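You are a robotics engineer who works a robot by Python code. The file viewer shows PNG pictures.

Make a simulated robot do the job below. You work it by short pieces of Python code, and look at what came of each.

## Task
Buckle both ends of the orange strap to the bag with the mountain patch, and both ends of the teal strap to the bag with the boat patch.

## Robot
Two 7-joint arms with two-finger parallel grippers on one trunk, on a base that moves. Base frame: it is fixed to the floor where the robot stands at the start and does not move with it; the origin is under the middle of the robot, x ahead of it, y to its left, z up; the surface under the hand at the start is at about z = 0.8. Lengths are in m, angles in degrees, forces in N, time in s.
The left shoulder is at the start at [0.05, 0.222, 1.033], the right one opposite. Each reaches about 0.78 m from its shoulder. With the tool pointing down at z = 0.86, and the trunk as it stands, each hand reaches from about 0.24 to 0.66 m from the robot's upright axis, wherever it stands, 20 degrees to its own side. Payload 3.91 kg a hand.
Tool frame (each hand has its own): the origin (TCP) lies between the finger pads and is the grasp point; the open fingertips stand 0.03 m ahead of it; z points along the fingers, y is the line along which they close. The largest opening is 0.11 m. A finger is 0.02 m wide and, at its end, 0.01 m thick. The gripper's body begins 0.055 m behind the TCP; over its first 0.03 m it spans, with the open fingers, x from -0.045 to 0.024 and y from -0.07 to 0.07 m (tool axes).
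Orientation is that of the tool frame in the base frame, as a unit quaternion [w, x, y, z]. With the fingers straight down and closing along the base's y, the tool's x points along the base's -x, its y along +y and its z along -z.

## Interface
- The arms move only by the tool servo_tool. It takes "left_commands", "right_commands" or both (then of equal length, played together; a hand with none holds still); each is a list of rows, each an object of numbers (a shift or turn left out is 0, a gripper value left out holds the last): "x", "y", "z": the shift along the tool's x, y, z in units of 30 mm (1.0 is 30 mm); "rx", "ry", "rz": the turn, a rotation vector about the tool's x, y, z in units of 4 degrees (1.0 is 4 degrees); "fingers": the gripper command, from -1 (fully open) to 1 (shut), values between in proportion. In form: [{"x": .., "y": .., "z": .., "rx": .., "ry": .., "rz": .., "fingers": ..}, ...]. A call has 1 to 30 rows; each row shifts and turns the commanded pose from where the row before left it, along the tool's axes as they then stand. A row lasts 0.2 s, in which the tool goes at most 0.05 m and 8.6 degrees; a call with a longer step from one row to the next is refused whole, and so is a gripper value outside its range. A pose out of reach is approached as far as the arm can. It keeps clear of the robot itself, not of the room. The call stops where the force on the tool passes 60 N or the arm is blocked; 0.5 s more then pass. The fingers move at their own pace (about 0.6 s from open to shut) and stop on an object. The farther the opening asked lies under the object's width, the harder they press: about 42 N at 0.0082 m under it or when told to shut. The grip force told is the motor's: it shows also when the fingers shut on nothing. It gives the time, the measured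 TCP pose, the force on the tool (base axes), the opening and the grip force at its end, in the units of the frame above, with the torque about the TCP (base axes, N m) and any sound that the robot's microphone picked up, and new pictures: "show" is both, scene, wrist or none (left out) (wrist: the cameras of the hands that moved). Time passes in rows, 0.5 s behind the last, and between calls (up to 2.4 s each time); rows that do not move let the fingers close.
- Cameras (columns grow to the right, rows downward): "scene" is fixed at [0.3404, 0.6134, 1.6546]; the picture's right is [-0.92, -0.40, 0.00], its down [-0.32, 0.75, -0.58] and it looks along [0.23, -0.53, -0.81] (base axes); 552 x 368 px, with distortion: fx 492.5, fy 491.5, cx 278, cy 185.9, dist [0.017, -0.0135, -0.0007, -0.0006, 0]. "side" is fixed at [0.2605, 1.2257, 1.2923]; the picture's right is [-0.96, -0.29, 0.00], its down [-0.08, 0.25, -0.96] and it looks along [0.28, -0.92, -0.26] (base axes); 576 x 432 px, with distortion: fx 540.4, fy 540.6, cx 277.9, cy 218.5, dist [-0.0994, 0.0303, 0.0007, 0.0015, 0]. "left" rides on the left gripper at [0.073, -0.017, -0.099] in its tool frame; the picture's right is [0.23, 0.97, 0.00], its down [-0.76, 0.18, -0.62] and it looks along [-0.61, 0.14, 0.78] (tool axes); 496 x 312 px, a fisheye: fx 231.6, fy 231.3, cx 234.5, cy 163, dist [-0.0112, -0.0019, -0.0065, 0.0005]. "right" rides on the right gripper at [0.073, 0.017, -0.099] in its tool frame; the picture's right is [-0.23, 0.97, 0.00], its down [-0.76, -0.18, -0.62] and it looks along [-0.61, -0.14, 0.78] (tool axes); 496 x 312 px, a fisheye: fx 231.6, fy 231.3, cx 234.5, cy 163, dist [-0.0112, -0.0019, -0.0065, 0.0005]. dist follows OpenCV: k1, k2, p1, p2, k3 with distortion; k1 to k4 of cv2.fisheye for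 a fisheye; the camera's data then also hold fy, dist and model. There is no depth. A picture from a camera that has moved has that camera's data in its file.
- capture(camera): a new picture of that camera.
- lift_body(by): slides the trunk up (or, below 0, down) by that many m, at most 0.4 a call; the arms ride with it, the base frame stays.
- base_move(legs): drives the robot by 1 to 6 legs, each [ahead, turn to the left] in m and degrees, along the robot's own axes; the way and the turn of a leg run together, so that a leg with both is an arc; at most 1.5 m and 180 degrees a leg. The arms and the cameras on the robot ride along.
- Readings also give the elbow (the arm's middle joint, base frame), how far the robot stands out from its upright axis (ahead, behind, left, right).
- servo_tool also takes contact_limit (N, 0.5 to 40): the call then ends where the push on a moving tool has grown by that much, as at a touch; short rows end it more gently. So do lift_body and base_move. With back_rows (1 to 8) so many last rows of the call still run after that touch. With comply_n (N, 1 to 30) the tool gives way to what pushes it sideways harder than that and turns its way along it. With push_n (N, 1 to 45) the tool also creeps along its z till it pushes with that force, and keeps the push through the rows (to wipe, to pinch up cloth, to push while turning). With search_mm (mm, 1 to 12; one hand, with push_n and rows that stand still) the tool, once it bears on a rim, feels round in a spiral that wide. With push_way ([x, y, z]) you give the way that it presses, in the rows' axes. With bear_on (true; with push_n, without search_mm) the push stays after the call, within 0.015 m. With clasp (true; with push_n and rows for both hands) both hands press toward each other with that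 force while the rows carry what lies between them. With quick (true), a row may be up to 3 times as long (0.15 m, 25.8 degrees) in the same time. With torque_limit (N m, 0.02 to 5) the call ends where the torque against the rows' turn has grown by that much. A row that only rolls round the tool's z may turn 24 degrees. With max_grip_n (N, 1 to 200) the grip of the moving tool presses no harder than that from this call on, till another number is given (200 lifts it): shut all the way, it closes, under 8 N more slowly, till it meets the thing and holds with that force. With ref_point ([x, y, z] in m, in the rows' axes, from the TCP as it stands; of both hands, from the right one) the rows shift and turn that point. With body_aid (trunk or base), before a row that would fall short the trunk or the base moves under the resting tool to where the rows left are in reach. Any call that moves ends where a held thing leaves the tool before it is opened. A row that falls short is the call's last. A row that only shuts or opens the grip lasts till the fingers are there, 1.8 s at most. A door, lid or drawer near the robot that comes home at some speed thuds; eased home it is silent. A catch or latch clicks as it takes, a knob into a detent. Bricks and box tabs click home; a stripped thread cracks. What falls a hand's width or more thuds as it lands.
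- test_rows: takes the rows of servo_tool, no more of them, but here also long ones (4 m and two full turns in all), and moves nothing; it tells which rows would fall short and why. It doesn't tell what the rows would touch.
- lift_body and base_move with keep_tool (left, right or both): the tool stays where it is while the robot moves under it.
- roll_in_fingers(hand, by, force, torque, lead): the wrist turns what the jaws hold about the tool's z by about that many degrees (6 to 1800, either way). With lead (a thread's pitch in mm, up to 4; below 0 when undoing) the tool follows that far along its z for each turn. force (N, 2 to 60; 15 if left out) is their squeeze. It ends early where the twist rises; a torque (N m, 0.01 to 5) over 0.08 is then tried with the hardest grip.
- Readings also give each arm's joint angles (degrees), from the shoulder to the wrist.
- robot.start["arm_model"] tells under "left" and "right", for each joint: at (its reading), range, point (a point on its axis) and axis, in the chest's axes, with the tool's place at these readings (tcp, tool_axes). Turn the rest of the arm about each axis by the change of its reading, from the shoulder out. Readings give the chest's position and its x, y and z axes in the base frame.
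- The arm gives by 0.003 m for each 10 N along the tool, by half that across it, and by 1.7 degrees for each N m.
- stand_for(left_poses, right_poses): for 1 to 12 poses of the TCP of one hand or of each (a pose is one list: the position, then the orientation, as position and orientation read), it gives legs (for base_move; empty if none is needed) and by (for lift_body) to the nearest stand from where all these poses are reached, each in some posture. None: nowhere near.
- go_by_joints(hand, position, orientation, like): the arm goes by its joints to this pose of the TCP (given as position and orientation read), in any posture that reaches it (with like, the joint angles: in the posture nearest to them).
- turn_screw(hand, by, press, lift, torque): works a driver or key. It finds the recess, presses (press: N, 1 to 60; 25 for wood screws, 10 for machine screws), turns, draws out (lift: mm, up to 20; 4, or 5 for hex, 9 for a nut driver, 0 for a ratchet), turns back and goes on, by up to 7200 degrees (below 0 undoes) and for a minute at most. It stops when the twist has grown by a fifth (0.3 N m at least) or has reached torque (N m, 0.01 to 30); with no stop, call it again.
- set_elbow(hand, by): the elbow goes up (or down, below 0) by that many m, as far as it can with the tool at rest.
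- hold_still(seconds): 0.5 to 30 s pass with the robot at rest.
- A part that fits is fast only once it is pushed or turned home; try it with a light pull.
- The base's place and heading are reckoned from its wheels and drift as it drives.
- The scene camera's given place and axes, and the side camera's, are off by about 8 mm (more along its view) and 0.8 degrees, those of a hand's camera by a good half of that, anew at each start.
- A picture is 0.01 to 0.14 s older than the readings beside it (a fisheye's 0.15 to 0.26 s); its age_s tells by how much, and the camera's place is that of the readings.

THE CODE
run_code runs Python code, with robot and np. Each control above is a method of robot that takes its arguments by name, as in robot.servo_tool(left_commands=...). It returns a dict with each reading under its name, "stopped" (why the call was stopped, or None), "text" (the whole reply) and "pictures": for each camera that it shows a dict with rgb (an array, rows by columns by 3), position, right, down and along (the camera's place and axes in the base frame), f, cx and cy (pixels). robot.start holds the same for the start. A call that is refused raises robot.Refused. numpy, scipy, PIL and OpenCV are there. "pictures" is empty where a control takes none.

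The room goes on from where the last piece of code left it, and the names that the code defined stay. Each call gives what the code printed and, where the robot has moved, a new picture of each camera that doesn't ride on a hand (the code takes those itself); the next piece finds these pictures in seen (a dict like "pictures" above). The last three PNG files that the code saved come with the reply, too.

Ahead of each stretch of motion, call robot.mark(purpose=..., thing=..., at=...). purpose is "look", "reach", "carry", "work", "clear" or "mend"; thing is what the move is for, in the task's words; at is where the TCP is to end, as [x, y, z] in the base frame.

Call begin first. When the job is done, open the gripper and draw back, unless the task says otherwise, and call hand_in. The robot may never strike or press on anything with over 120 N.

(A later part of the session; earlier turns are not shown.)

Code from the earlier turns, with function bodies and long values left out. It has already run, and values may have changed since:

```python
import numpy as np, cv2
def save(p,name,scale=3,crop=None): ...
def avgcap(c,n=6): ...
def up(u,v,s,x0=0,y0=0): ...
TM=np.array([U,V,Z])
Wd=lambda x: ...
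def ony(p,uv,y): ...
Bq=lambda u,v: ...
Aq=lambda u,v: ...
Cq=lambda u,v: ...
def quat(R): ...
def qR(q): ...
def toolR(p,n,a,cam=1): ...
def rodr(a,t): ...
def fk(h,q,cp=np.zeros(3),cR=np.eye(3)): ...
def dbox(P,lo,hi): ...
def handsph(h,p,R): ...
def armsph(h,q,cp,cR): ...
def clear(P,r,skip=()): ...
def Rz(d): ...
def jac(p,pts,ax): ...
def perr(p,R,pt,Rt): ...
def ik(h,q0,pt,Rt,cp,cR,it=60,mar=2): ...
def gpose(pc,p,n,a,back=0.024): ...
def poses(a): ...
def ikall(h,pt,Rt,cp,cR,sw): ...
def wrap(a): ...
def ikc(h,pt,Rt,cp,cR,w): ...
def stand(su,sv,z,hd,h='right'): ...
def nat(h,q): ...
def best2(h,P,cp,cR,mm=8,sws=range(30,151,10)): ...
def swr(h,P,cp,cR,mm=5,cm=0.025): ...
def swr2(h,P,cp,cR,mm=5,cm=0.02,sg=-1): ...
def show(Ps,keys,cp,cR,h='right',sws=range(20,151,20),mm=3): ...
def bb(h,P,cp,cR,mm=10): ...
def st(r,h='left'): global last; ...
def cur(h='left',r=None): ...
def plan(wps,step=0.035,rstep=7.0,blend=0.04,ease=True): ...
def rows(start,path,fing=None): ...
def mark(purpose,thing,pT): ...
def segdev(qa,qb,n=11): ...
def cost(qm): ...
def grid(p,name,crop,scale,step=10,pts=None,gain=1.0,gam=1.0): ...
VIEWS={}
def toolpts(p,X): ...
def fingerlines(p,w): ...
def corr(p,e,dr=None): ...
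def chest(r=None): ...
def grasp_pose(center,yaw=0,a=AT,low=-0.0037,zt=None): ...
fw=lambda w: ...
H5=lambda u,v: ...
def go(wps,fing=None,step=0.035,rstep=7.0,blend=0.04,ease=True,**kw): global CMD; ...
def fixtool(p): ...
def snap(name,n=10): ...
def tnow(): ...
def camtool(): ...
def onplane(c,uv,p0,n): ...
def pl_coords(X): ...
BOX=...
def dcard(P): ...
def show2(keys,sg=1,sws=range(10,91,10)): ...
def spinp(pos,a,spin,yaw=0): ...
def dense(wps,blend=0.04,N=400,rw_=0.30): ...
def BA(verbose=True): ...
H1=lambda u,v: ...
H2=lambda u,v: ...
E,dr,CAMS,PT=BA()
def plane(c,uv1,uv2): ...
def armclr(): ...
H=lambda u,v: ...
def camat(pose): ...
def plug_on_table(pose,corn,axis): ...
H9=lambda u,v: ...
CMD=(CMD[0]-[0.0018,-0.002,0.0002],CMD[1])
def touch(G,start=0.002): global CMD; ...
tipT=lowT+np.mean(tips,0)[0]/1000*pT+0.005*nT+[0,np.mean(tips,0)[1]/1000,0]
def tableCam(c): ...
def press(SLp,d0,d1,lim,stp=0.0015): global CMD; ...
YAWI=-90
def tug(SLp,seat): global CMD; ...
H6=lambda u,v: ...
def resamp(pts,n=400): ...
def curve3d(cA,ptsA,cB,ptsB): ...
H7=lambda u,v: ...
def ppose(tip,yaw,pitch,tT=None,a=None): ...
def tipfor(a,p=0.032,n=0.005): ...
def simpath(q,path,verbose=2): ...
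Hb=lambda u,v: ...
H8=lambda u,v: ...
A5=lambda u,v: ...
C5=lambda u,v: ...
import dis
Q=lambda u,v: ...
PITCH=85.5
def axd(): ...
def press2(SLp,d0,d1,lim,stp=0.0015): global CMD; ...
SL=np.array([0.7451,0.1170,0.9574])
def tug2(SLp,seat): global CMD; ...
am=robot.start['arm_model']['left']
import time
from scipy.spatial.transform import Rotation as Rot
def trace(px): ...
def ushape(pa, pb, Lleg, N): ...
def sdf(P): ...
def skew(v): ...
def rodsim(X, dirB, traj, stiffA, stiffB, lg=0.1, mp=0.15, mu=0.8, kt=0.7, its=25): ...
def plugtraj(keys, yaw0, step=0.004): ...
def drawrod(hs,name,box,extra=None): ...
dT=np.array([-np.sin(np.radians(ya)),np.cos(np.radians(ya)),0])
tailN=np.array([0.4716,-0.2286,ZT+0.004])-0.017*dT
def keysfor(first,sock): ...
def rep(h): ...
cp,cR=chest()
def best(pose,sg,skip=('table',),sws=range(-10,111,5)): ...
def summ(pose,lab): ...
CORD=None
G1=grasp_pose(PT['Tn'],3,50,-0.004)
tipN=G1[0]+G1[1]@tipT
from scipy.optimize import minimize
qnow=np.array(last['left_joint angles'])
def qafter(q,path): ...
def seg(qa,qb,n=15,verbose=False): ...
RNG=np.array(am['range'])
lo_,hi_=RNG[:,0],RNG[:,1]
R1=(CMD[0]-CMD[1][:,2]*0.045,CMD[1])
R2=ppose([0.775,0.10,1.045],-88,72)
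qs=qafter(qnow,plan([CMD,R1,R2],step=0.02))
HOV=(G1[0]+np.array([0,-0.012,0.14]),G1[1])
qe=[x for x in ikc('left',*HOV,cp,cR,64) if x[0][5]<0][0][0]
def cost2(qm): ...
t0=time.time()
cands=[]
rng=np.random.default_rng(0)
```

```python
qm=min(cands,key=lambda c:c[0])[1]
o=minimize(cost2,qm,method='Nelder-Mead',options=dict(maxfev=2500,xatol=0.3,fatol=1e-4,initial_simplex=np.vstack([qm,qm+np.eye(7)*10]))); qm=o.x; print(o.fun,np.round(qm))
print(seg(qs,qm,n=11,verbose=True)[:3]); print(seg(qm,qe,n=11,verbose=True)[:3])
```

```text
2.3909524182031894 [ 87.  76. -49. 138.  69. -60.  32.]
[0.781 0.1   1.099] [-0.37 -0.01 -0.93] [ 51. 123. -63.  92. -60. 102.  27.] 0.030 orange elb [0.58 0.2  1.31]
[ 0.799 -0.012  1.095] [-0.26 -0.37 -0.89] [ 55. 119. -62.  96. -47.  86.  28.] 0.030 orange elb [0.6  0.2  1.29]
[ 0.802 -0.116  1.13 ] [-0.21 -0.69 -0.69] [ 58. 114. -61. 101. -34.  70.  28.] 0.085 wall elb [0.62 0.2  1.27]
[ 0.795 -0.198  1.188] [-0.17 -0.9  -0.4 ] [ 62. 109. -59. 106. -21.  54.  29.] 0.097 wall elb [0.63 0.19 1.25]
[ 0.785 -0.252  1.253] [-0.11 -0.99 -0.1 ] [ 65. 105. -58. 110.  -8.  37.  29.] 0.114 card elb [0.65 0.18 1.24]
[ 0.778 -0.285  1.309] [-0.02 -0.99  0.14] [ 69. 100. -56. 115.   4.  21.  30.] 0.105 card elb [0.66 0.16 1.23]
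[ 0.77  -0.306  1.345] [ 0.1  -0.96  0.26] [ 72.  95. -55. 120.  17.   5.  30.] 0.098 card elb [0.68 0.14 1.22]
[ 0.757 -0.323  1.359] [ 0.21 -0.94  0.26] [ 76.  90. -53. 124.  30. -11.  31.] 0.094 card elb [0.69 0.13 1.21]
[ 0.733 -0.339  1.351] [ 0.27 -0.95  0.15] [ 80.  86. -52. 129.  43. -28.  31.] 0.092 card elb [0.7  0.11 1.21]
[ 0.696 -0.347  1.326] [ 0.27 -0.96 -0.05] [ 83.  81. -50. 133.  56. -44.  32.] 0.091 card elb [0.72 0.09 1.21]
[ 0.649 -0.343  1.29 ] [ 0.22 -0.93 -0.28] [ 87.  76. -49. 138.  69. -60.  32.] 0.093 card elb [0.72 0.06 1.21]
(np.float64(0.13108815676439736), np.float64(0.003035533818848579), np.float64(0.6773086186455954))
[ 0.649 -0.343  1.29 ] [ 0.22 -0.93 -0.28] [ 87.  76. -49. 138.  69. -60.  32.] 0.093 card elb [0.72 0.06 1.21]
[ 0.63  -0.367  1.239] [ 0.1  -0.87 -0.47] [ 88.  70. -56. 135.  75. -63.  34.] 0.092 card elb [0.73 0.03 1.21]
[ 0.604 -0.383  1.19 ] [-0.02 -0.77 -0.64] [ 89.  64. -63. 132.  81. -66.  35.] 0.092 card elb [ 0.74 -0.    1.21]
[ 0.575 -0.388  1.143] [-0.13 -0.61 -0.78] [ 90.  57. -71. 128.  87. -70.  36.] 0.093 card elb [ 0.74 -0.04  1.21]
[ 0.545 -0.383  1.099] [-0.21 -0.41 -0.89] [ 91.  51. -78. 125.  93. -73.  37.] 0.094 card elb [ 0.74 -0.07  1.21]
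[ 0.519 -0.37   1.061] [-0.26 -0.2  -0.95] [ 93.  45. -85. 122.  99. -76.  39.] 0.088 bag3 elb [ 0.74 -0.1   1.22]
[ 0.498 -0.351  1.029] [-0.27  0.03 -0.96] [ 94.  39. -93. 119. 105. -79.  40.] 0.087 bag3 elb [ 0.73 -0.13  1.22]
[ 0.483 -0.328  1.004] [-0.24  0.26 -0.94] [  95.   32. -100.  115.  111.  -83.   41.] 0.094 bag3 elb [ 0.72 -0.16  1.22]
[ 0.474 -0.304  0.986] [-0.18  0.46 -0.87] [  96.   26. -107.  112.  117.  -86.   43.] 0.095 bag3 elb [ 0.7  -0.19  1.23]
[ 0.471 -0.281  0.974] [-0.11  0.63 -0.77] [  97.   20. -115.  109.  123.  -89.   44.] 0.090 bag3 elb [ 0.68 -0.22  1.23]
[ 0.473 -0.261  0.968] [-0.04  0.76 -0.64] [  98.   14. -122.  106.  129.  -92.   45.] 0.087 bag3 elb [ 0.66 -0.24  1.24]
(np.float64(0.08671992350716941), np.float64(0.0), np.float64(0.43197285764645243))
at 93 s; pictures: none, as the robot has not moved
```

```python
def Rv(v): return Rot.from_rotvec(v).as_matrix()
def ang(Ra,Rb): return np.degrees(np.linalg.norm(Rot.from_matrix(Ra.T@Rb).as_rotvec()))
def lin(Pa,Pb,n):
    rv=Rot.from_matrix(Pb[1]@Pa[1].T).as_rotvec()
    return [(Pa[0]+(Pb[0]-Pa[0])*s,Rv(rv*s)@Pa[1]) for s in np.linspace(0,1,n+1)[1:]]
PRE=(G1[0]+np.array([0,-0.004,0.05]),G1[1])
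def cost3(x,verbose=False):
    qa,qb=x[:7],x[7:]
    d,sk,L,C=seg(qa,qb,n=9,verbose=verbose)
    pa,Ra,_,_=fk('left',qa,cp,cR); pb,Rb,_,_=fk('left',qb,cp,cR)
    c=L+20*max(0,d-0.15)+20*max(0,sk-0.025)+10*np.maximum(0,0.06-C).sum()+0.002*np.linalg.norm(qb-qa)
    c+=np.linalg.norm(pa-R2[0])+np.linalg.norm(pb-PRE[0])+0.002*(ang(R2[1],Ra)+ang(Rb,PRE[1]))+0.002*(np.linalg.norm(qa-qs)+np.linalg.norm(qb-qg))
    c+=0.02*max(0,40-qa[5])+0.02*max(0,qb[5]+40)
    c+=0.05*(np.maximum(0,np.r_[lo_,lo_]+8-x).sum()+np.maximum(0,x-np.r_[hi_,hi_]+8).sum())
    if verbose: print(d,sk,L,np.linalg.norm(pa-R2[0]),np.linalg.norm(pb-PRE[0]),ang(R2[1],Ra),ang(Rb,PRE[1]))
    return c
qg=[x for x in ikc('left',*PRE,cp,cR,68) if x[0][5]<0][0][0]
cands=[]; t0=time.time()
for k in range(5):
    x0=np.r_[np.array([90,110,-100,130,-30,50,27.])+rng.normal(0,10,7),np.array([120,50,-120,130,90,-60,40.])+rng.normal(0,10,7)]
    o=minimize(cost3,x0,method='BFGS',options=dict(maxiter=60,eps=0.05))
    o=minimize(cost3,o.x,method='Powell',options=dict(maxfev=1500,xtol=0.5,ftol=1e-3))
    cands.append((o.fun,o.x)); print(round(o.fun,3),np.round(o.x),time.time()-t0)
    if time.time()-t0>70: break
x=min(cands,key=lambda c:c[0])[1]; cost3(x,True)
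```

```text
1.864 [  74.   98.  -94.  124.   -9.   40.   33.  131.   51. -128.  132.   99.
  -63.   39.] 10.755798101425171
1.809 [  95.  110. -106.  131.  -17.   40.   21.  112.   40. -123.  135.   93.
  -54.   45.] 28.110512018203735
1.832 [  82.  128.  -94.  124.  -21.   40.   27.  117.   78. -113.  136.   86.
  -69.   33.] 38.12035417556763
1.821 [  70.  123.  -89.  125.  -20.   40.   27.  132.   71. -130.  134.   89.
  -60.   34.] 48.851144313812256
1.87 [  76.  108.  -95.  119.  -11.   40.   29.  111.   55. -111.  111.   90.
  -65.   39.] 64.93842101097107
[ 0.633 -0.24   1.116] [-0.43 -0.88 -0.19] [  95.  110. -106.  131.  -17.   40.   21.] 0.060 card elb [0.62 0.2  1.19]
[ 0.632 -0.288  1.139] [-0.38 -0.92 -0.07] [  97.  101. -108.  132.   -3.   28.   24.] 0.072 card elb [0.66 0.17 1.19]
[ 0.628 -0.33   1.147] [-0.32 -0.94 -0.05] [  99.   92. -111.  132.   11.   17.   27.] 0.075 card elb [0.69 0.13 1.2 ]
[ 0.617 -0.366  1.136] [-0.28 -0.95 -0.12] [ 101.   84. -113.  133.   24.    5.   30.] 0.081 card elb [0.71 0.1  1.21]
[ 0.597 -0.39   1.11 ] [-0.26 -0.93 -0.27] [ 103.   75. -115.  133.   38.   -7.   33.] 0.072 bag3 elb [0.73 0.06 1.22]
[ 0.569 -0.398  1.073] [-0.26 -0.84 -0.48] [ 106.   66. -117.  134.   52.  -19.   36.] 0.070 bag3 elb [0.74 0.01 1.23]
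[ 0.538 -0.385  1.033] [-0.27 -0.66 -0.7 ] [ 108.   58. -119.  134.   66.  -31.   39.] 0.060 bag3 elb [ 0.74 -0.03  1.25]
[ 0.511 -0.35   0.998] [-0.25 -0.4  -0.88] [ 110.   49. -121.  135.   79.  -42.   42.] 0.066 bag3 elb [ 0.74 -0.07  1.27]
[ 0.493 -0.297  0.977] [-0.19 -0.07 -0.98] [ 112.   40. -123.  135.   93.  -54.   45.] 0.081 bag3 elb [ 0.72 -0.11  1.28]
0.13792238611784968 0.0 0.3917342534162284 0.37079775041009694 0.11023726801873503 73.05683105549386 55.86212061372605
at 93 s; pictures: none, as the robot has not moved
```

```python
for c_,x in sorted(cands,key=lambda c:c[0])[:4]:
    pa,Ra,_,_=fk('left',x[:7],cp,cR); print(np.round(pa,3),np.round(Ra[:,2],2),np.round(Ra[:,0],2))
x=sorted(cands,key=lambda c:c[0])[0][1]
pa,Ra,_,_=fk('left',x[:7],cp,cR)
A=(pa+np.array([0.01,0,0.03]),Ra)
R2=ppose([0.775,0.085,1.045],-88,76)
path=plan([CMD,R1,R2,A],step=0.04,rstep=7.5)
print(len(path))
out=simpath(qnow,path,1)
qa=qafter(qnow,path)
tr_=robot.test_rows(left_commands=rows(CMD,path)); print(tr_['text'][:800])
```

```text
[ 0.633 -0.24   1.116] [-0.43 -0.88 -0.19] [ 0.87 -0.35 -0.34]
[ 0.72  -0.152  1.071] [-0.12 -0.88 -0.46] [ 0.92  0.07 -0.38]
[ 0.747 -0.131  1.1  ] [ 0.02 -0.93 -0.36] [ 0.94  0.14 -0.31]
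[ 0.637 -0.267  1.077] [-0.51 -0.83 -0.22] [ 0.68 -0.24 -0.69]
14
0 [0.775 0.117 1.008] [ 48. 113. -78.  82. -58. 100.  18.] err 0.0000 hand 0.029 orange arm 0.088 wall cord 1.000 elb [0.628 0.186 1.273]
1 [0.787 0.109 1.043] [ 48. 114. -71.  81. -59. 104.  20.] err 0.0000 hand 0.063 orange arm 0.083 wall cord 1.000 elb [0.624 0.188 1.278]
2 [0.785 0.093 1.077] [ 50. 117. -65.  86. -59. 106.  26.] err 0.0000 hand 0.079 wall arm 0.096 wall cord 1.000 elb [0.61  0.194 1.289]
3 [0.775 0.065 1.099] [ 52. 120. -62.  91. -55. 105.  31.] err 0.0000 hand 0.092 wall arm 0.113 wall cord 1.000 elb [0.599 0.2   1.293]
4 [0.761 0.032 1.106] [ 55. 120. -63.  96. -49. 102.  34.] err 0.0000 hand 0.106 wall arm 0.125 wall cord 1.000 elb [0.593 0.205 1.289]
5 [ 0.748 -0.     1.11 ] [ 58. 121. -64. 100. -43.  98.  36.] err 0.0000 hand 0.104 orange arm 0.138 wall cord 1.000 elb [0.588 0.209 1.284]
6 [ 0.734 -0.032  1.115] [ 61. 121. -65. 104. -38.  92.  38.] err 0.0000 hand 0.100 orange arm 0.151 wall cord 1.000 elb [0.585 0.213 1.278]
7 [ 0.72  -0.064  1.12 ] [ 64. 121. -68. 109. -33.  86.  38.] err 0.0000 hand 0.098 orange arm 0.147 card cord 1.000 elb [0.583 0.216 1.271]
8 [ 0.706 -0.096  1.124] [ 67. 120. -70. 113. -29.  80.  38.] err 0.0000 hand 0.102 orange arm 0.140 card cord 1.000 elb [0.584 0.218 1.263]
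9 [ 0.692 -0.128  1.129] [ 70. 119. -73. 117. -25.  72.  37.] err 0.0000 hand 0.105 card arm 0.131 card cord 1.000 elb [0.587 0.218 1.255]
10 [ 0.678 -0.16   1.134] [ 73. 118. -76. 122. -22.  64.  35.] err 0.0000 hand 0.089 card arm 0.121 card cord 1.000 elb [0.593 0.216 1.246]
11 [ 0.664 -0.192  1.138] [ 75. 115. -80. 126. -18.  55.  31.] err 0.0000 hand 0.079 card arm 0.110 card cord 1.000 elb [0.603 0.211 1.236]
12 [ 0.65  -0.224  1.143] [ 78. 112. -85. 129. -13.  46.  25.] err 0.0001 hand 0.080 card arm 0.098 card cord 1.000 elb [0.618 0.202 1.225]
13 [ 0.643 -0.24   1.146] [ 80. 109. -88. 130. -10.  42.  21.] err 0.0000 hand 0.081 card arm 0.092 card cord 1.000 elb [0.627 0.196 1.219]
every row is in reach
at 93 s; pictures: scene, side
```

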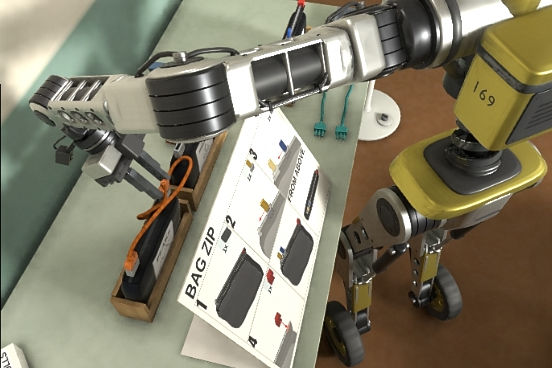

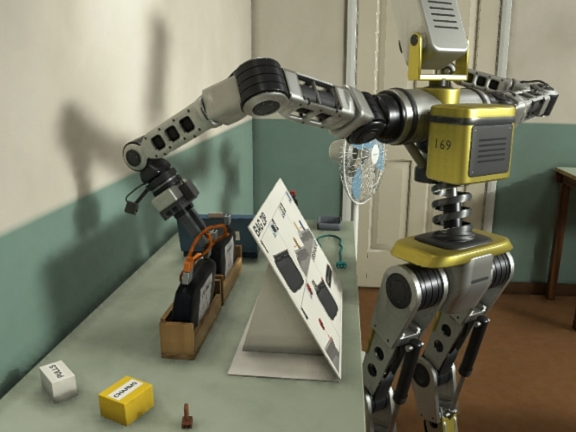

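```python
Pseat=ppose(SL+0.0183*axd(),YAWI,PITCH)
mark('clear','second end of the orange strap',R1[0])
rw=rows(CMD,[Pseat,Pseat,Pseat]); rw[1]['fingers']=fw(0.040)
r=robot.servo_tool(left_commands=rw); st(r); CMD=Pseat
snap('m2h'); save(VIEWS['m2h'],'a.png',scale=2)
Da=avgcap('scene',10); grid(Da,'b.png',(120,150,230,230),8,step=10)
```

```text
t 93.4 stopped None
 pos(T) [0.7655 0.1155 0.9907] F(T) [ 0.5 -0.1 -0.1] tq [ 0.03 -0.01  0.02] w 0.0406 g 0.0
 q [47.9, 112.8, -81.1, 83.7, -58.0, 96.0, 17.7] elbow(T) [0.626  0.1841 1.2756] chest(T) [ 0.2364 -0.1356  1.2053] base [0.2555, -0.0909, -42.8]
  > left joints allow a turn about the tool's z of: [190.0, -160.0]
  > stops so far: 1
left std 4.052584557941178
m2h tool(T) [0.765  0.1159 0.9908] vs cmd [-0.5  0.7 -1.  -0.2  0.3 -0. ]
scene std 0.7274428113526549
at 93 s; pictures: scene, side, a.png, b.png
```

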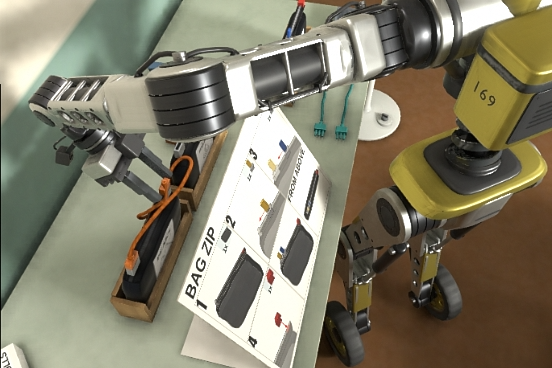

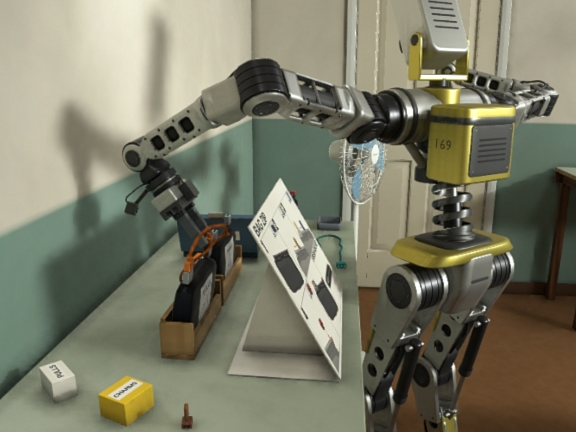

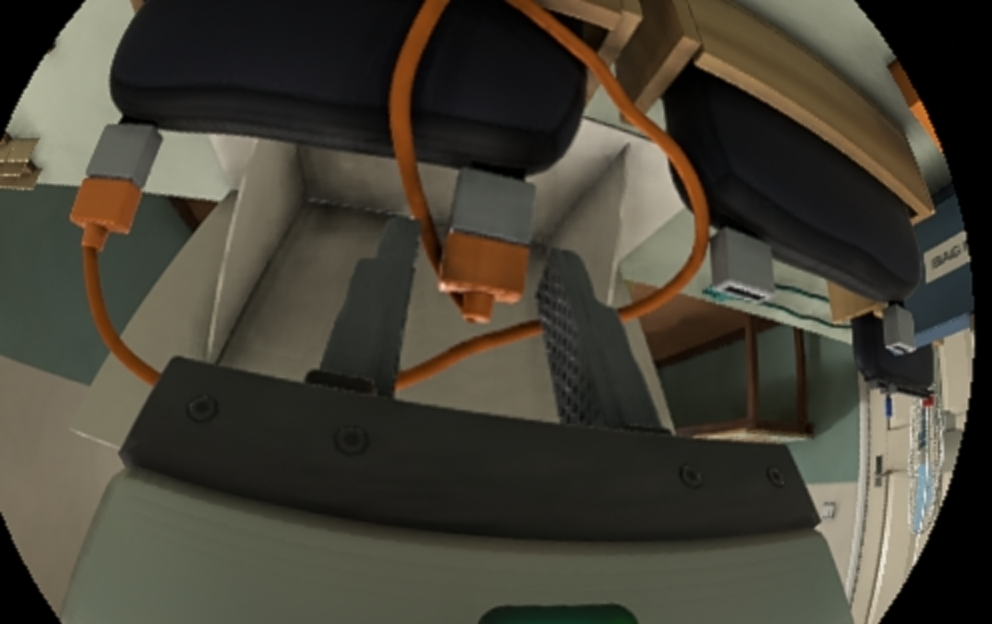

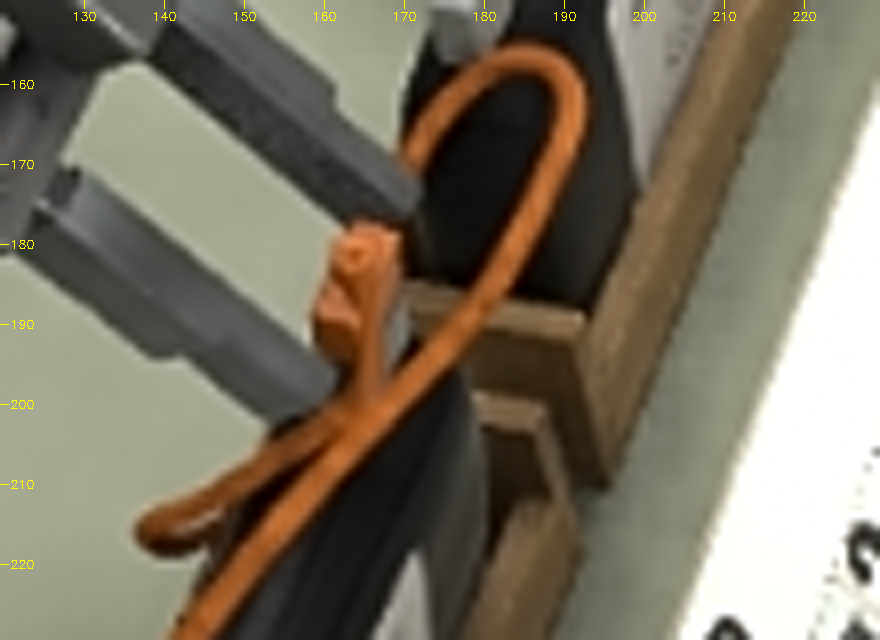

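```python
mark('reach','first end of the teal strap',A[0])
r=go([R1,R2,A],step=0.036,rstep=7.0)
armclr()
snap('trA'); save(VIEWS['trA'],'a.png',scale=2)
```

```text
t 96.8 stopped None
 pos(T) [ 0.6414 -0.2436  1.1438] F(T) [-0.3 -1.1 -0.2] tq [-0.   -0.02 -0.01] w 0.0406 g 0.0
 q [73.6, 109.0, -82.5, 130.2, -7.5, 41.0, 18.6] elbow(T) [0.6289 0.1908 1.2278] chest(T) [ 0.2369 -0.1347  1.2057] base [0.2555, -0.0909, -42.8]
  > left joints allow a turn about the tool's z of: [240.0, -210.0]
  > stops so far: 1
 err mm/deg [ 2.1  3.5  1.7 -0.5  0.2  0.1]
 clearance arm (np.float64(0.1034862279252469), 'card') hand (np.float64(0.08190390032472877), 'card')
left std 3.720352060285156
trA tool(T) [ 0.6412 -0.2436  1.1449] vs cmd [ 2.2  3.5  0.6 -0.6  0.1  0. ]
at 97 s; pictures: scene, side, a.png
```

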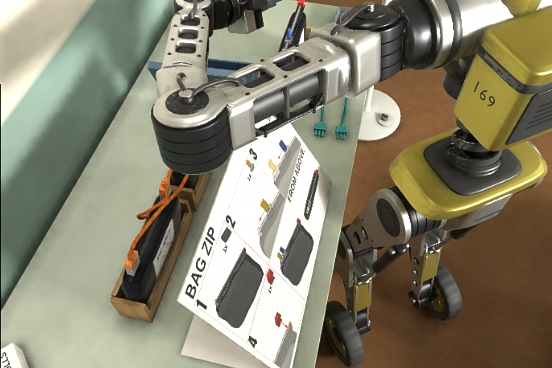

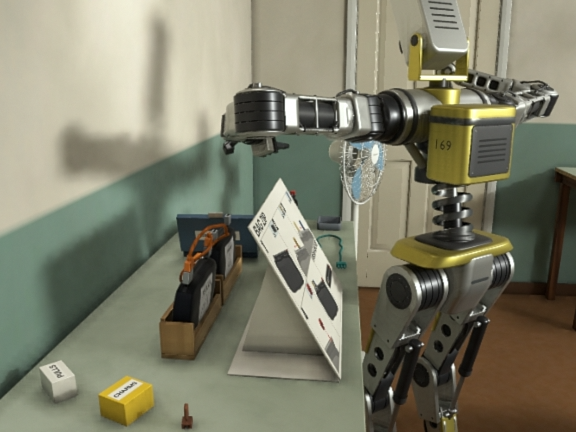

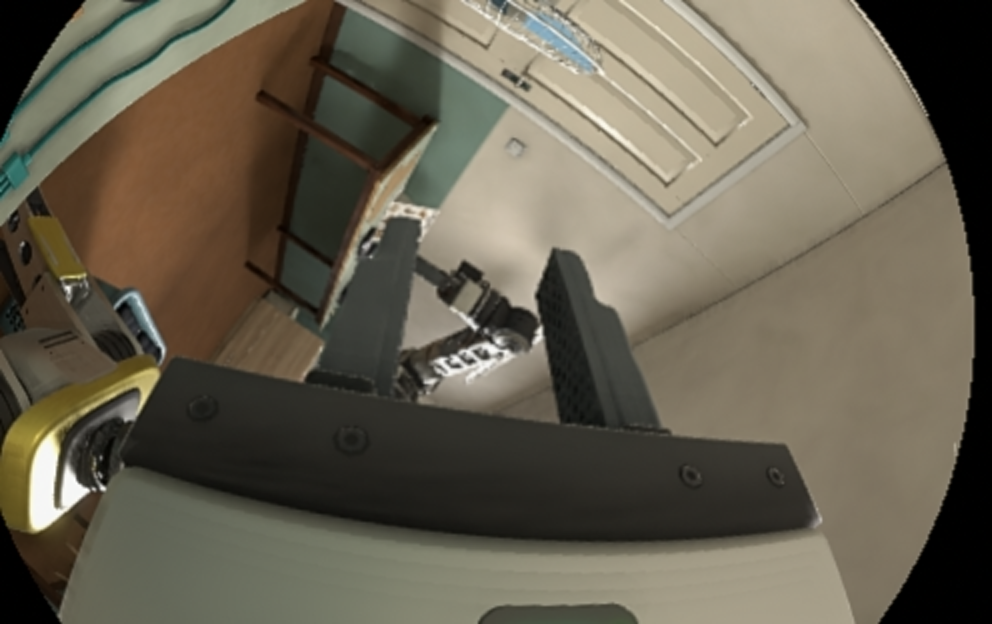

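```python
cp,cR=chest(); qa=np.array(last['left_joint angles'])
def cost4(qb,verbose=False):
    d,sk,L,C=seg(qa,qb,n=11,verbose=verbose)
    pb,Rb,_,_=fk('left',qb,cp,cR)
    c=L+20*max(0,d-0.155)+20*max(0,sk-0.02)+10*np.maximum(0,0.07-C).sum()+0.001*np.linalg.norm(qb-qa)
    c+=np.linalg.norm(pb-PRE[0])+0.003*(ang(Rb,PRE[1]))+0.002*np.linalg.norm(qb-qg)
    c+=0.02*max(0,qb[5]+45)
    c+=0.05*(np.maximum(0,lo_+9-qb).sum()+np.maximum(0,qb-hi_+9).sum())
    if verbose: print(d,sk,L,np.linalg.norm(pb-PRE[0]),ang(Rb,PRE[1]))
    return c
cands=[]
for k in range(4):
    x0=np.array([115,45,-120,130,95,-60,42.])+rng.normal(0,6,7)
    o=minimize(cost4,x0,method='Nelder-Mead',options=dict(maxfev=1500,xatol=0.3,fatol=1e-4,initial_simplex=np.vstack([x0,x0+np.eye(7)*8])))
    cands.append((o.fun,o.x)); print(round(o.fun,3),np.round(o.x))
qb=min(cands,key=lambda c:c[0])[1]; cost4(qb,True)
pb,Rb,_,_=fk('left',qb,cp,cR)
out=simpath(qb,plan([(pb,Rb),PRE,G1],step=0.03),1)
```

```text
0.975 [ 109.   38. -121.  135.   98.  -61.   53.]
1.029 [ 121.   46. -127.  135.  106.  -53.   43.]
0.975 [ 109.   37. -121.  135.   99.  -64.   51.]
0.997 [ 106.   39. -112.  135.  106.  -71.   58.]
[ 0.642 -0.242  1.145] [-0.43 -0.88 -0.2 ] [ 74. 109. -82. 130.  -8.  41.  19.] 0.082 card elb [0.63 0.19 1.23]
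[ 0.642 -0.284  1.16 ] [-0.38 -0.92 -0.07] [ 77. 102. -86. 131.   3.  30.  22.] 0.089 card elb [0.66 0.17 1.22]
[ 0.64  -0.322  1.164] [-0.32 -0.95 -0.01] [ 81.  95. -90. 131.  14.  20.  25.] 0.086 card elb [0.68 0.14 1.21]
[ 0.632 -0.356  1.156] [-0.27 -0.96 -0.04] [ 84.  87. -94. 132.  25.   9.  28.] 0.083 card elb [0.7  0.11 1.2 ]
[ 0.614 -0.384  1.135] [-0.25 -0.96 -0.14] [ 88.  80. -98. 132.  35.  -1.  31.] 0.079 bag3 elb [0.72 0.08 1.2 ]
[ 0.588 -0.401  1.106] [-0.26 -0.92 -0.3 ] [  91.   73. -102.  133.   46.  -12.   35.] 0.070 bag3 elb [0.73 0.04 1.2 ]
[ 0.557 -0.404  1.071] [-0.29 -0.83 -0.48] [  95.   66. -105.  133.   57.  -22.   38.] 0.074 bag3 elb [0.74 0.01 1.21]
[ 0.525 -0.39   1.034] [-0.31 -0.66 -0.68] [  98.   58. -109.  134.   67.  -33.   41.] 0.070 bag3 elb [ 0.74 -0.03  1.22]
[ 0.5   -0.359  1.002] [-0.31 -0.44 -0.85] [ 102.   51. -113.  134.   78.  -43.   44.] 0.079 bag3 elb [ 0.74 -0.07  1.24]
[ 0.485 -0.315  0.98 ] [-0.25 -0.16 -0.96] [ 105.   44. -117.  135.   89.  -54.   48.] 0.084 bag3 elb [ 0.73 -0.1   1.26]
[ 0.483 -0.262  0.972] [-0.13  0.14 -0.98] [ 109.   37. -121.  135.   99.  -64.   51.] 0.090 bag3 elb [ 0.72 -0.13  1.28]
0.15370889233984605 0.0 0.4545381305888272 0.09507784468361741 42.686952521638176
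0 [ 0.482 -0.262  0.965] [ 107.   34. -121.  133.  101.  -66.   50.] err 0.0000 hand 0.086 bag3 arm 0.128 card cord 1.000 elb [ 0.716 -0.144  1.273]
1 [ 0.481 -0.26   0.95 ] [ 105.   30. -122.  128.  105.  -68.   49.] err 0.0000 hand 0.078 bag3 arm 0.125 card cord 1.000 elb [ 0.708 -0.167  1.263]
2 [ 0.479 -0.259  0.936] [ 102.   26. -123.  123.  108.  -71.   48.] err 0.0000 hand 0.072 bag3 arm 0.123 card cord 1.000 elb [ 0.699 -0.188  1.252]
3 [ 0.478 -0.257  0.922] [  99.   22. -124.  117.  111.  -74.   47.] err 0.0000 hand 0.068 bag3 arm 0.115 bag3 cord 1.000 elb [ 0.689 -0.207  1.237]
4 [ 0.476 -0.256  0.908] [  95.   18. -126.  112.  115.  -77.   45.] err 0.0000 hand 0.067 bag3 arm 0.099 bag3 cord 1.000 elb [ 0.679 -0.223  1.221]
5 [ 0.474 -0.255  0.893] [  92.   14. -127.  105.  118.  -81.   44.] err 0.0000 hand 0.068 bag3 arm 0.086 bag3 cord 1.000 elb [ 0.667 -0.238  1.203]
6 [ 0.473 -0.252  0.869] [  87.   11. -129.   98.  119.  -84.   42.] err 0.0000 hand 0.071 bag3 arm 0.070 bag3 cord 1.000 elb [ 0.653 -0.251  1.177]
7 [ 0.473 -0.25   0.841] [  83.    8. -131.   93.  118.  -84.   40.] err 0.0000 hand 0.050 table arm 0.053 bag3 cord 1.000 elb [ 0.644 -0.255  1.155]
8 [ 0.473 -0.249  0.828] [  81.    8. -132.   91.  117.  -83.   39.] err 0.0000 hand 0.037 table arm 0.046 bag3 cord 1.000 elb [ 0.641 -0.256  1.146]
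at 97 s; pictures: none, as the robot has not moved
```

```python
assert np.allclose(TM@qR(last['left_orientation']),cur()[1],atol=1e-6)
mark('reach','first end of the teal strap',pb)
r=robot.go_by_joints(hand='left',position=[float(a) for a in Wd(pb)],orientation=quat(TM.T@Rb),like=[float(a) for a in qb])
st(r); CMD=(pb,Rb); armclr()
snap('t2hov'); save(VIEWS['t2hov'],'a.png',scale=2)
```

```text
t 99.8 stopped None
 pos(T) [ 0.483  -0.2615  0.9712] F(T) [-0.4  0.5 -0.1] tq [ 0.02 -0.03  0.  ] w 0.0406 g 0.0
 q [106.1, 37.9, -117.6, 135.2, 98.5, -67.2, 51.2] elbow(T) [ 0.7239 -0.1292  1.2633] chest(T) [ 0.2379 -0.1351  1.2047] base [0.2555, -0.0909, -42.8]
  > stops so far: 1
 clearance arm (np.float64(0.12135584565409652), 'card') hand (np.float64(0.09054194701227646), 'bag3')
left std 2.7876408738047798
t2hov tool(T) [ 0.4819 -0.2637  0.9716] vs cmd [ 1.4  1.5  0.1 -0.1 -0.1 -0. ]
at 100 s; pictures: scene, side, a.png
```

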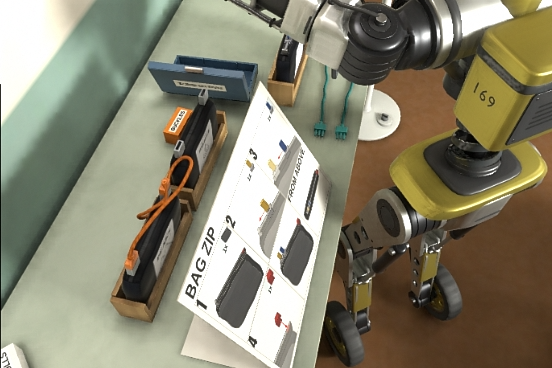

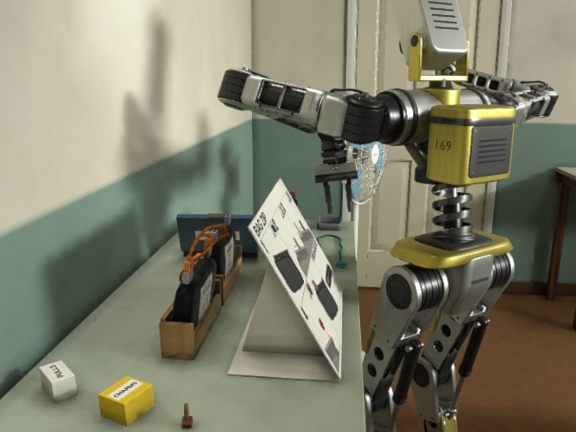

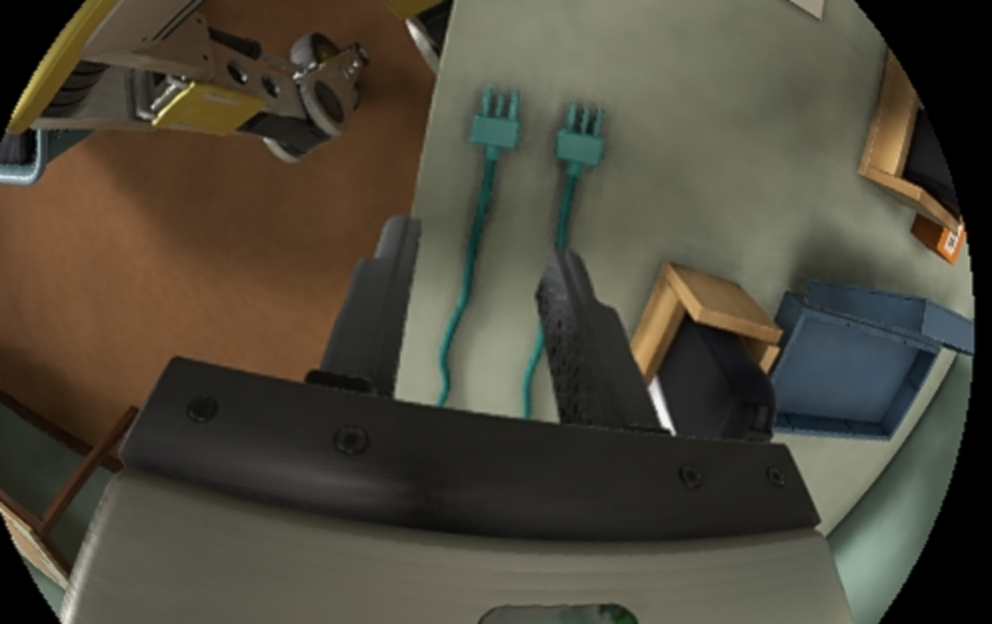

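```python
grid(VIEWS['t2hov'],'a.png',(220,35,320,105),10,step=10)
dis.dis(plug_on_table)
```

```text
7            RESUME                   0

   8            LOAD_GLOBAL              1 (camat + NULL)
                LOAD_FAST                0 (pose)
                CALL                     1
                STORE_FAST               3 (c)
                LOAD_GLOBAL              2 (np)
                LOAD_ATTR                5 (array + NULL|self)
                LOAD_FAST                1 (corn)
                GET_ITER
                LOAD_FAST_AND_CLEAR      4 (uv)
                SWAP                     2
        L1:     BUILD_LIST               0
                SWAP                     2
                GET_ITER
        L2:     FOR_ITER                22 (to L3)
                STORE_FAST               4 (uv)
                LOAD_GLOBAL              7 (onz + NULL)
                LOAD_FAST_LOAD_FAST     52 (c, uv)
                LOAD_GLOBAL              8 (ZT)
                LOAD_CONST               1 (0.0098)
                BINARY_OP                0 (+)
                CALL                     3
                LIST_APPEND              2
                JUMP_BACKWARD           24 (to L2)
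        L3:     END_FOR
                POP_TOP
        L4:     SWAP                     2
                STORE_FAST               4 (uv)
                CALL                     1
                STORE_FAST_LOAD_FAST    82 (cs, axis)
                GET_ITER
                LOAD_FAST_AND_CLEAR      4 (uv)
                SWAP                     2
        L5:     BUILD_LIST               0
                SWAP                     2
                GET_ITER
        L6:     FOR_ITER                22 (to L7)
                STORE_FAST               4 (uv)
                LOAD_GLOBAL              7 (onz + NULL)
                LOAD_FAST_LOAD_FAST     52 (c, uv)
                LOAD_GLOBAL              8 (ZT)
                LOAD_CONST               2 (0.005)
                BINARY_OP                0 (+)
                CALL                     3
                LIST_APPEND              2
                JUMP_BACKWARD           24 (to L6)
        L7:     END_FOR
                POP_TOP
        L8:     SWAP                     2
                STORE_FAST               4 (uv)
                UNPACK_SEQUENCE          2
                STORE_FAST_STORE_FAST  103 (a, b)

   9            LOAD_FAST                5 (cs)
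                LOAD_ATTR               11 (mean + NULL|self)
                LOAD_CONST               3 (0)
                CALL                     1
                LOAD_GLOBAL             12 (YB)
                LOAD_FAST                0 (pose)
                LOAD_CONST               4 (1)
                BINARY_SUBSCR
                LOAD_CONST               0 (None)
                LOAD_CONST               0 (None)
                BUILD_SLICE              2
                LOAD_CONST               4 (1)
                BUILD_TUPLE              2
                BINARY_SUBSCR
                BINARY_OP                5 (*)
                BINARY_OP               10 (-)
                STORE_FAST_LOAD_FAST   133 (ce, cs)
                LOAD_CONST               4 (1)
                BINARY_SUBSCR
                LOAD_FAST                5 (cs)
                LOAD_CONST               3 (0)
                BINARY_SUBSCR
                BINARY_OP               10 (-)
                LOAD_FAST                5 (cs)
                LOAD_CONST               5 (2)
                BINARY_SUBSCR
                BINARY_OP                0 (+)
                LOAD_FAST                5 (cs)
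                LOAD_CONST               6 (3)
                BINARY_SUBSCR
                BINARY_OP               10 (-)
                STORE_FAST               9 (wv)

  10            LOAD_GLOBAL              2 (np)
                LOAD_ATTR               15 (degrees + NULL|self)
                LOAD_GLOBAL              2 (np)
                LOAD_ATTR               17 (arctan2 + NULL|self)
                LOAD_FAST                9 (wv)
                LOAD_CONST               4 (1)
                BINARY_SUBSCR
                LOAD_FAST                9 (wv)
                LOAD_CONST               3 (0)
                BINARY_SUBSCR
                CALL                     2
                CALL                     1
                STORE_FAST              10 (y1)
                LOAD_GLOBAL              2 (np)
                LOAD_ATTR               15 (degrees + NULL|self)
                LOAD_GLOBAL              2 (np)
                LOAD_ATTR               16 (arctan2)
                PUSH_NULL
                LOAD_FAST_LOAD_FAST    103 (a, b)
                BINARY_OP               10 (-)
                LOAD_CONST               4 (1)
                LOAD_CONST               0 (None)
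                LOAD_CONST               7 (-1)
                BUILD_SLICE              3
                BINARY_SUBSCR
                CALL_FUNCTION_EX         0
                CALL                     1
                LOAD_CONST               8 (90)
                BINARY_OP               10 (-)
                STORE_FAST              11 (y2)

  11            LOAD_GLOBAL             19 (print + NULL)
                LOAD_CONST               9 ('centre')
                LOAD_FAST                8 (ce)
                LOAD_CONST              10 ('w')
                LOAD_GLOBAL              2 (np)
                LOAD_ATTR               20 (linalg)
                LOAD_ATTR               23 (norm + NULL|self)
                LOAD_FAST                9 (wv)
                CALL                     1
                LOAD_CONST               5 (2)
                BINARY_OP               11 (/)
                LOAD_CONST              11 ('yaw')
                LOAD_FAST_LOAD_FAST    171 (y1, y2)
                CALL                     7
                POP_TOP
                LOAD_FAST_LOAD_FAST    138 (ce, y1)
                LOAD_FAST               11 (y2)
                BINARY_OP                0 (+)
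                LOAD_CONST               5 (2)
                BINARY_OP               11 (/)
                BUILD_TUPLE              2
                RETURN_VALUE

  --    L9:     SWAP                     2
                POP_TOP

   8            SWAP                     2
                STORE_FAST               4 (uv)
                RERAISE                  0

  --   L10:     SWAP                     2
                POP_TOP

   8            SWAP                     2
                STORE_FAST               4 (uv)
                RERAISE                  0
ExceptionTable:
  L1 to L4 -> L9 [4]
  L5 to L8 -> L10 [2]
at 100 s; pictures: a.png
```

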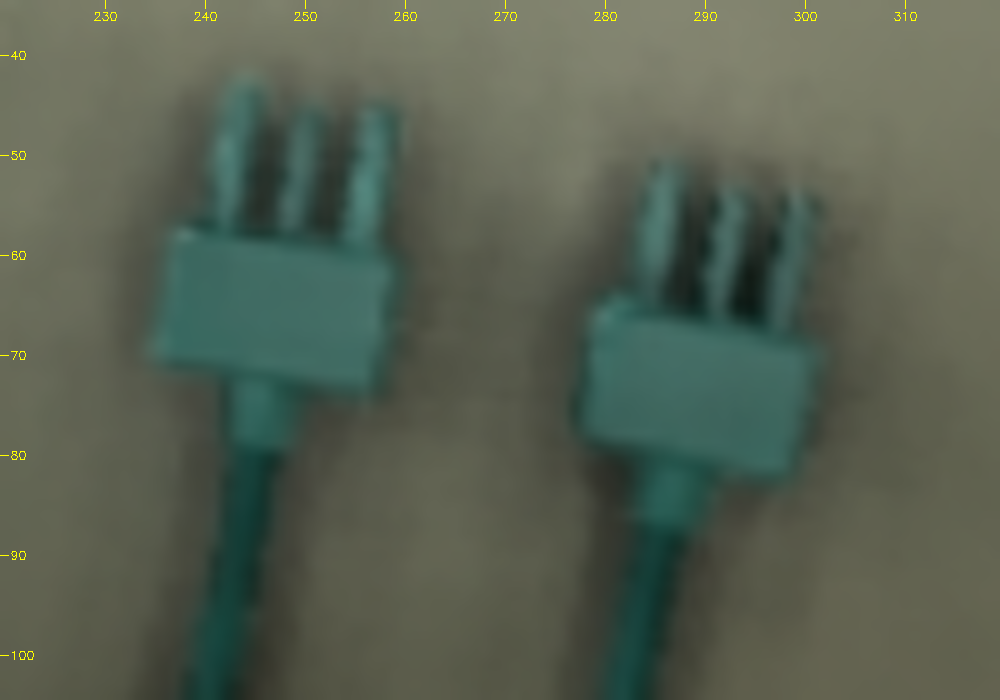

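```python
Q=lambda u,v: up(u,v,10,220,35)
ce,yw=plug_on_table(CMD,[Q(170,230),Q(397,257),Q(380,395),Q(153,365)],[Q(312,92),Q(258,450)])
ce2,yw2=plug_on_table(CMD,[Q(595,308),Q(820,345),Q(795,480),Q(578,440)],[Q(738,178),Q(665,528)])
print(PT['Tn'],PT['Tf'])
cN=(ce+PT['Tn'])/2; cN[2]=PT['Tn'][2]
if np.linalg.norm((ce-PT['Tn'])[:2])<0.006:
    G1=grasp_pose(cN,3,50,-0.004)
    PRE=(G1[0]+np.array([0,-0.002,0.022]),G1[1])
    MID=(G1[0]+np.array([0.002,-0.006,0.06]),grasp_pose(cN,3,44,-0.004)[1])
    mark('reach','first end of the teal strap',G1[0])
    r=go([MID,PRE],fing=fw(0.036),step=0.025,rstep=6)
    armclr(); snap('t2pre'); grid(VIEWS['t2pre'],'a.png',(170,70,320,180),7,step=10)
```

```text
centre [ 0.4708 -0.2296  0.8095] w 0.026181185526609432 yaw 5.584747270238035 4.06755021354563
centre [ 0.5202 -0.2268  0.8095] w 0.026214415240752707 yaw 5.854809202283739 3.1080153496341865
[ 0.4716 -0.2286  0.8087] [ 0.5216 -0.2261  0.8089]
t 102.1 stopped None
 pos(T) [ 0.4712 -0.2512  0.8493] F(T) [-0.3 -0.   0.2] tq [0.06 0.02 0.01] w 0.0355 g 0.0
 q [82.7, 10.0, -128.2, 95.0, 117.2, -85.6, 41.8] elbow(T) [ 0.6529 -0.249   1.1563] chest(T) [ 0.2378 -0.135   1.2047] base [0.2555, -0.0909, -42.8]
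  > left joints allow a turn about the tool's z of: [220.0, -140.0]
  > stops so far: 1
 err mm/deg [ 1.  -0.5  0.3  0.1  0.1  0.2]
 clearance arm (np.float64(0.05659329117285769), 'bag3') hand (np.float64(0.060440198260008585), 'table')
left std 2.7601605551692816
t2pre tool(T) [ 0.4694 -0.2509  0.8511] vs cmd [ 2.9 -0.7 -1.4  0.1 -0.1 -0. ]
at 102 s; pictures: scene, side, a.png
```

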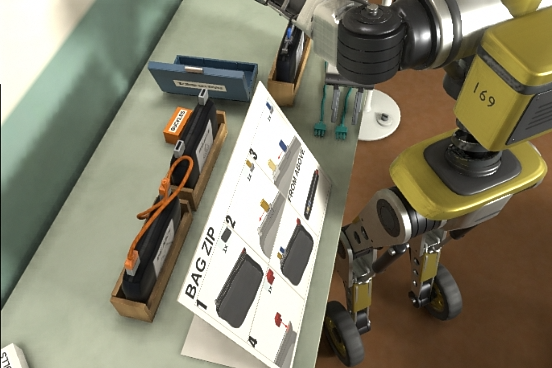

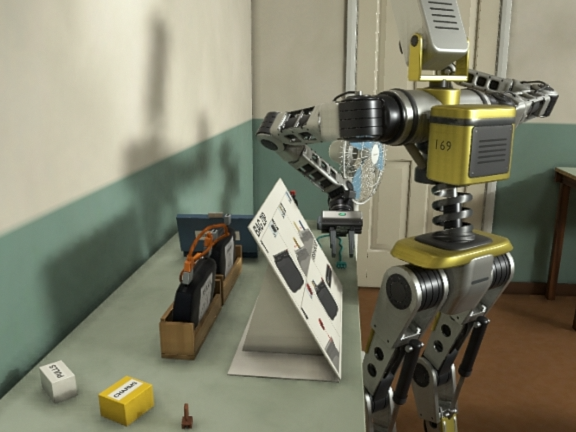

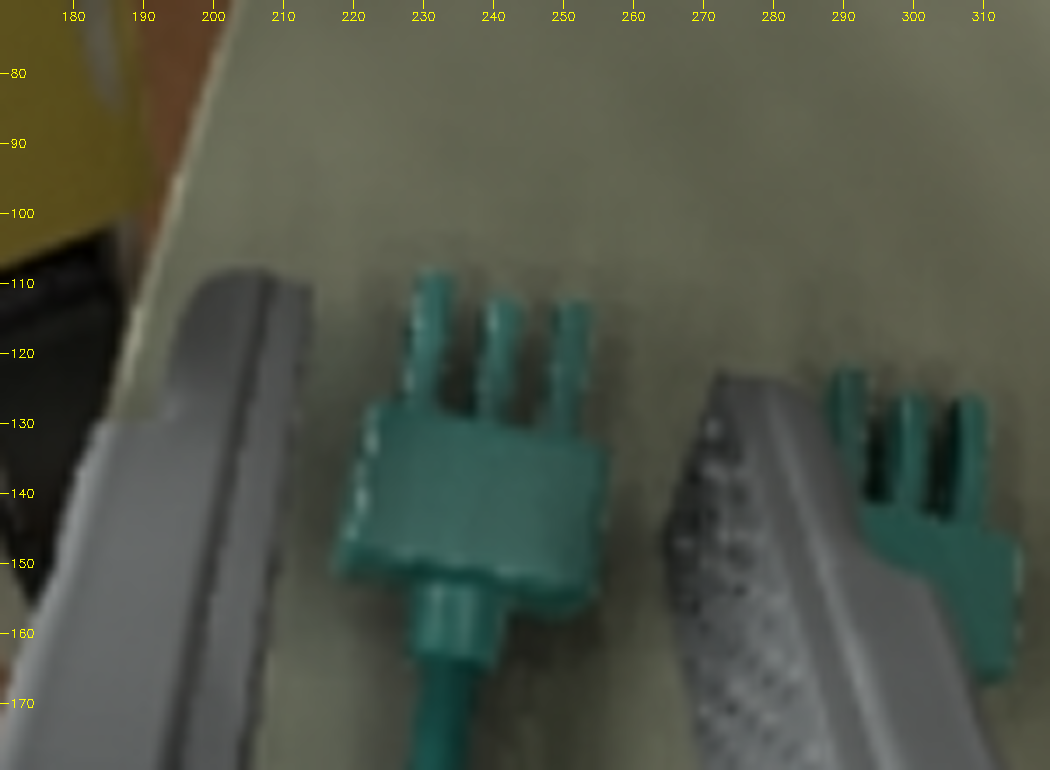

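```python
Q=lambda u,v: up(u,v,7,170,70)
ce,yw=plug_on_table(CMD,[Q(372,403),Q(608,447),Q(594,588),Q(340,545)],[Q(505,290),Q(453,660)])
print(cN)
dis.dis(touch)
grid(VIEWS['o2grip'],'b.png',(170,70,270,140),10,step=10)
grid(VIEWS['o1touch2'],'c.png',(170,70,270,140),10,step=10)
```

```text
centre [ 0.4738 -0.2292  0.8095] w 0.02598844097984203 yaw 4.106914172302572 3.6337669770296515
[ 0.4712 -0.2291  0.8087]
   5           RESUME                   0

   7           LOAD_FAST                0 (G)
               LOAD_CONST               1 (0)
               BINARY_SUBSCR
               LOAD_CONST               1 (0)
               LOAD_CONST               1 (0)
               LOAD_FAST                1 (start)
               BUILD_LIST               3
               BINARY_OP                0 (+)
               LOAD_FAST                0 (G)
               LOAD_CONST               2 (1)
               BINARY_SUBSCR
               BUILD_TUPLE              2
               STORE_FAST               2 (top)
               LOAD_GLOBAL              1 (plan + NULL)
               LOAD_GLOBAL              2 (CMD)
               LOAD_FAST                2 (top)
               BUILD_LIST               2
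               LOAD_CONST               3 (0.005)
               LOAD_CONST               4 (2)
               LOAD_CONST               5 (False)
               LOAD_CONST               6 (('step', 'rstep', 'ease'))
               CALL_KW                  4
               STORE_FAST               3 (path)

   8           LOAD_FAST                3 (path)
               LOAD_GLOBAL              4 (np)
               LOAD_ATTR                7 (arange + NULL|self)
               LOAD_CONST               2 (1)
               LOAD_CONST               7 (8)
               CALL                     2
               LOAD_CONST               8 (0.001)
               BINARY_OP                5 (*)
               GET_ITER
               LOAD_FAST_AND_CLEAR      4 (d)
               SWAP                     2
       L1:     BUILD_LIST               0
               SWAP                     2
               GET_ITER
       L2:     FOR_ITER                18 (to L3)
               STORE_FAST_LOAD_FAST    66 (d, top)
               LOAD_CONST               1 (0)
               BINARY_SUBSCR
               LOAD_CONST               1 (0)
               LOAD_CONST               1 (0)
               LOAD_FAST                4 (d)
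               BUILD_LIST               3
               BINARY_OP               10 (-)
               LOAD_FAST                0 (G)
               LOAD_CONST               2 (1)
               BINARY_SUBSCR
               BUILD_TUPLE              2
               LIST_APPEND              2
               JUMP_BACKWARD           20 (to L2)
       L3:     END_FOR
               POP_TOP
       L4:     SWAP                     2
               STORE_FAST               4 (d)
               BINARY_OP               13 (+=)
               STORE_FAST               3 (path)

   9           LOAD_GLOBAL              8 (robot)
               LOAD_ATTR               11 (servo_tool + NULL|self)
               LOAD_GLOBAL             13 (rows + NULL)
               LOAD_GLOBAL              2 (CMD)
               LOAD_FAST                3 (path)
               CALL                     2
               LOAD_CONST               9 (2.5)
               LOAD_CONST              10 (('left_commands', 'contact_limit'))
               CALL_KW                  2
               STORE_FAST               5 (r)
               LOAD_GLOBAL             15 (st + NULL)
               LOAD_FAST                5 (r)
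               CALL                     1
               POP_TOP

  10           LOAD_FAST                0 (G)
               LOAD_CONST               1 (0)
               BINARY_SUBSCR
               BUILD_LIST               0
               LOAD_CONST              11 ((0, 0, 0.0008))
               LIST_EXTEND              1
               BINARY_OP               10 (-)
               LOAD_FAST                0 (G)
               LOAD_CONST               2 (1)
               BINARY_SUBSCR
               BUILD_TUPLE              2
               STORE_GLOBAL             1 (CMD)
               LOAD_FAST                5 (r)
               RETURN_VALUE

  --   L5:     SWAP                     2
               POP_TOP

   8           SWAP                     2
               STORE_FAST               4 (d)
               RERAISE                  0
ExceptionTable:
  L1 to L4 -> L5 [3]
at 102 s; pictures: b.png, c.png
```

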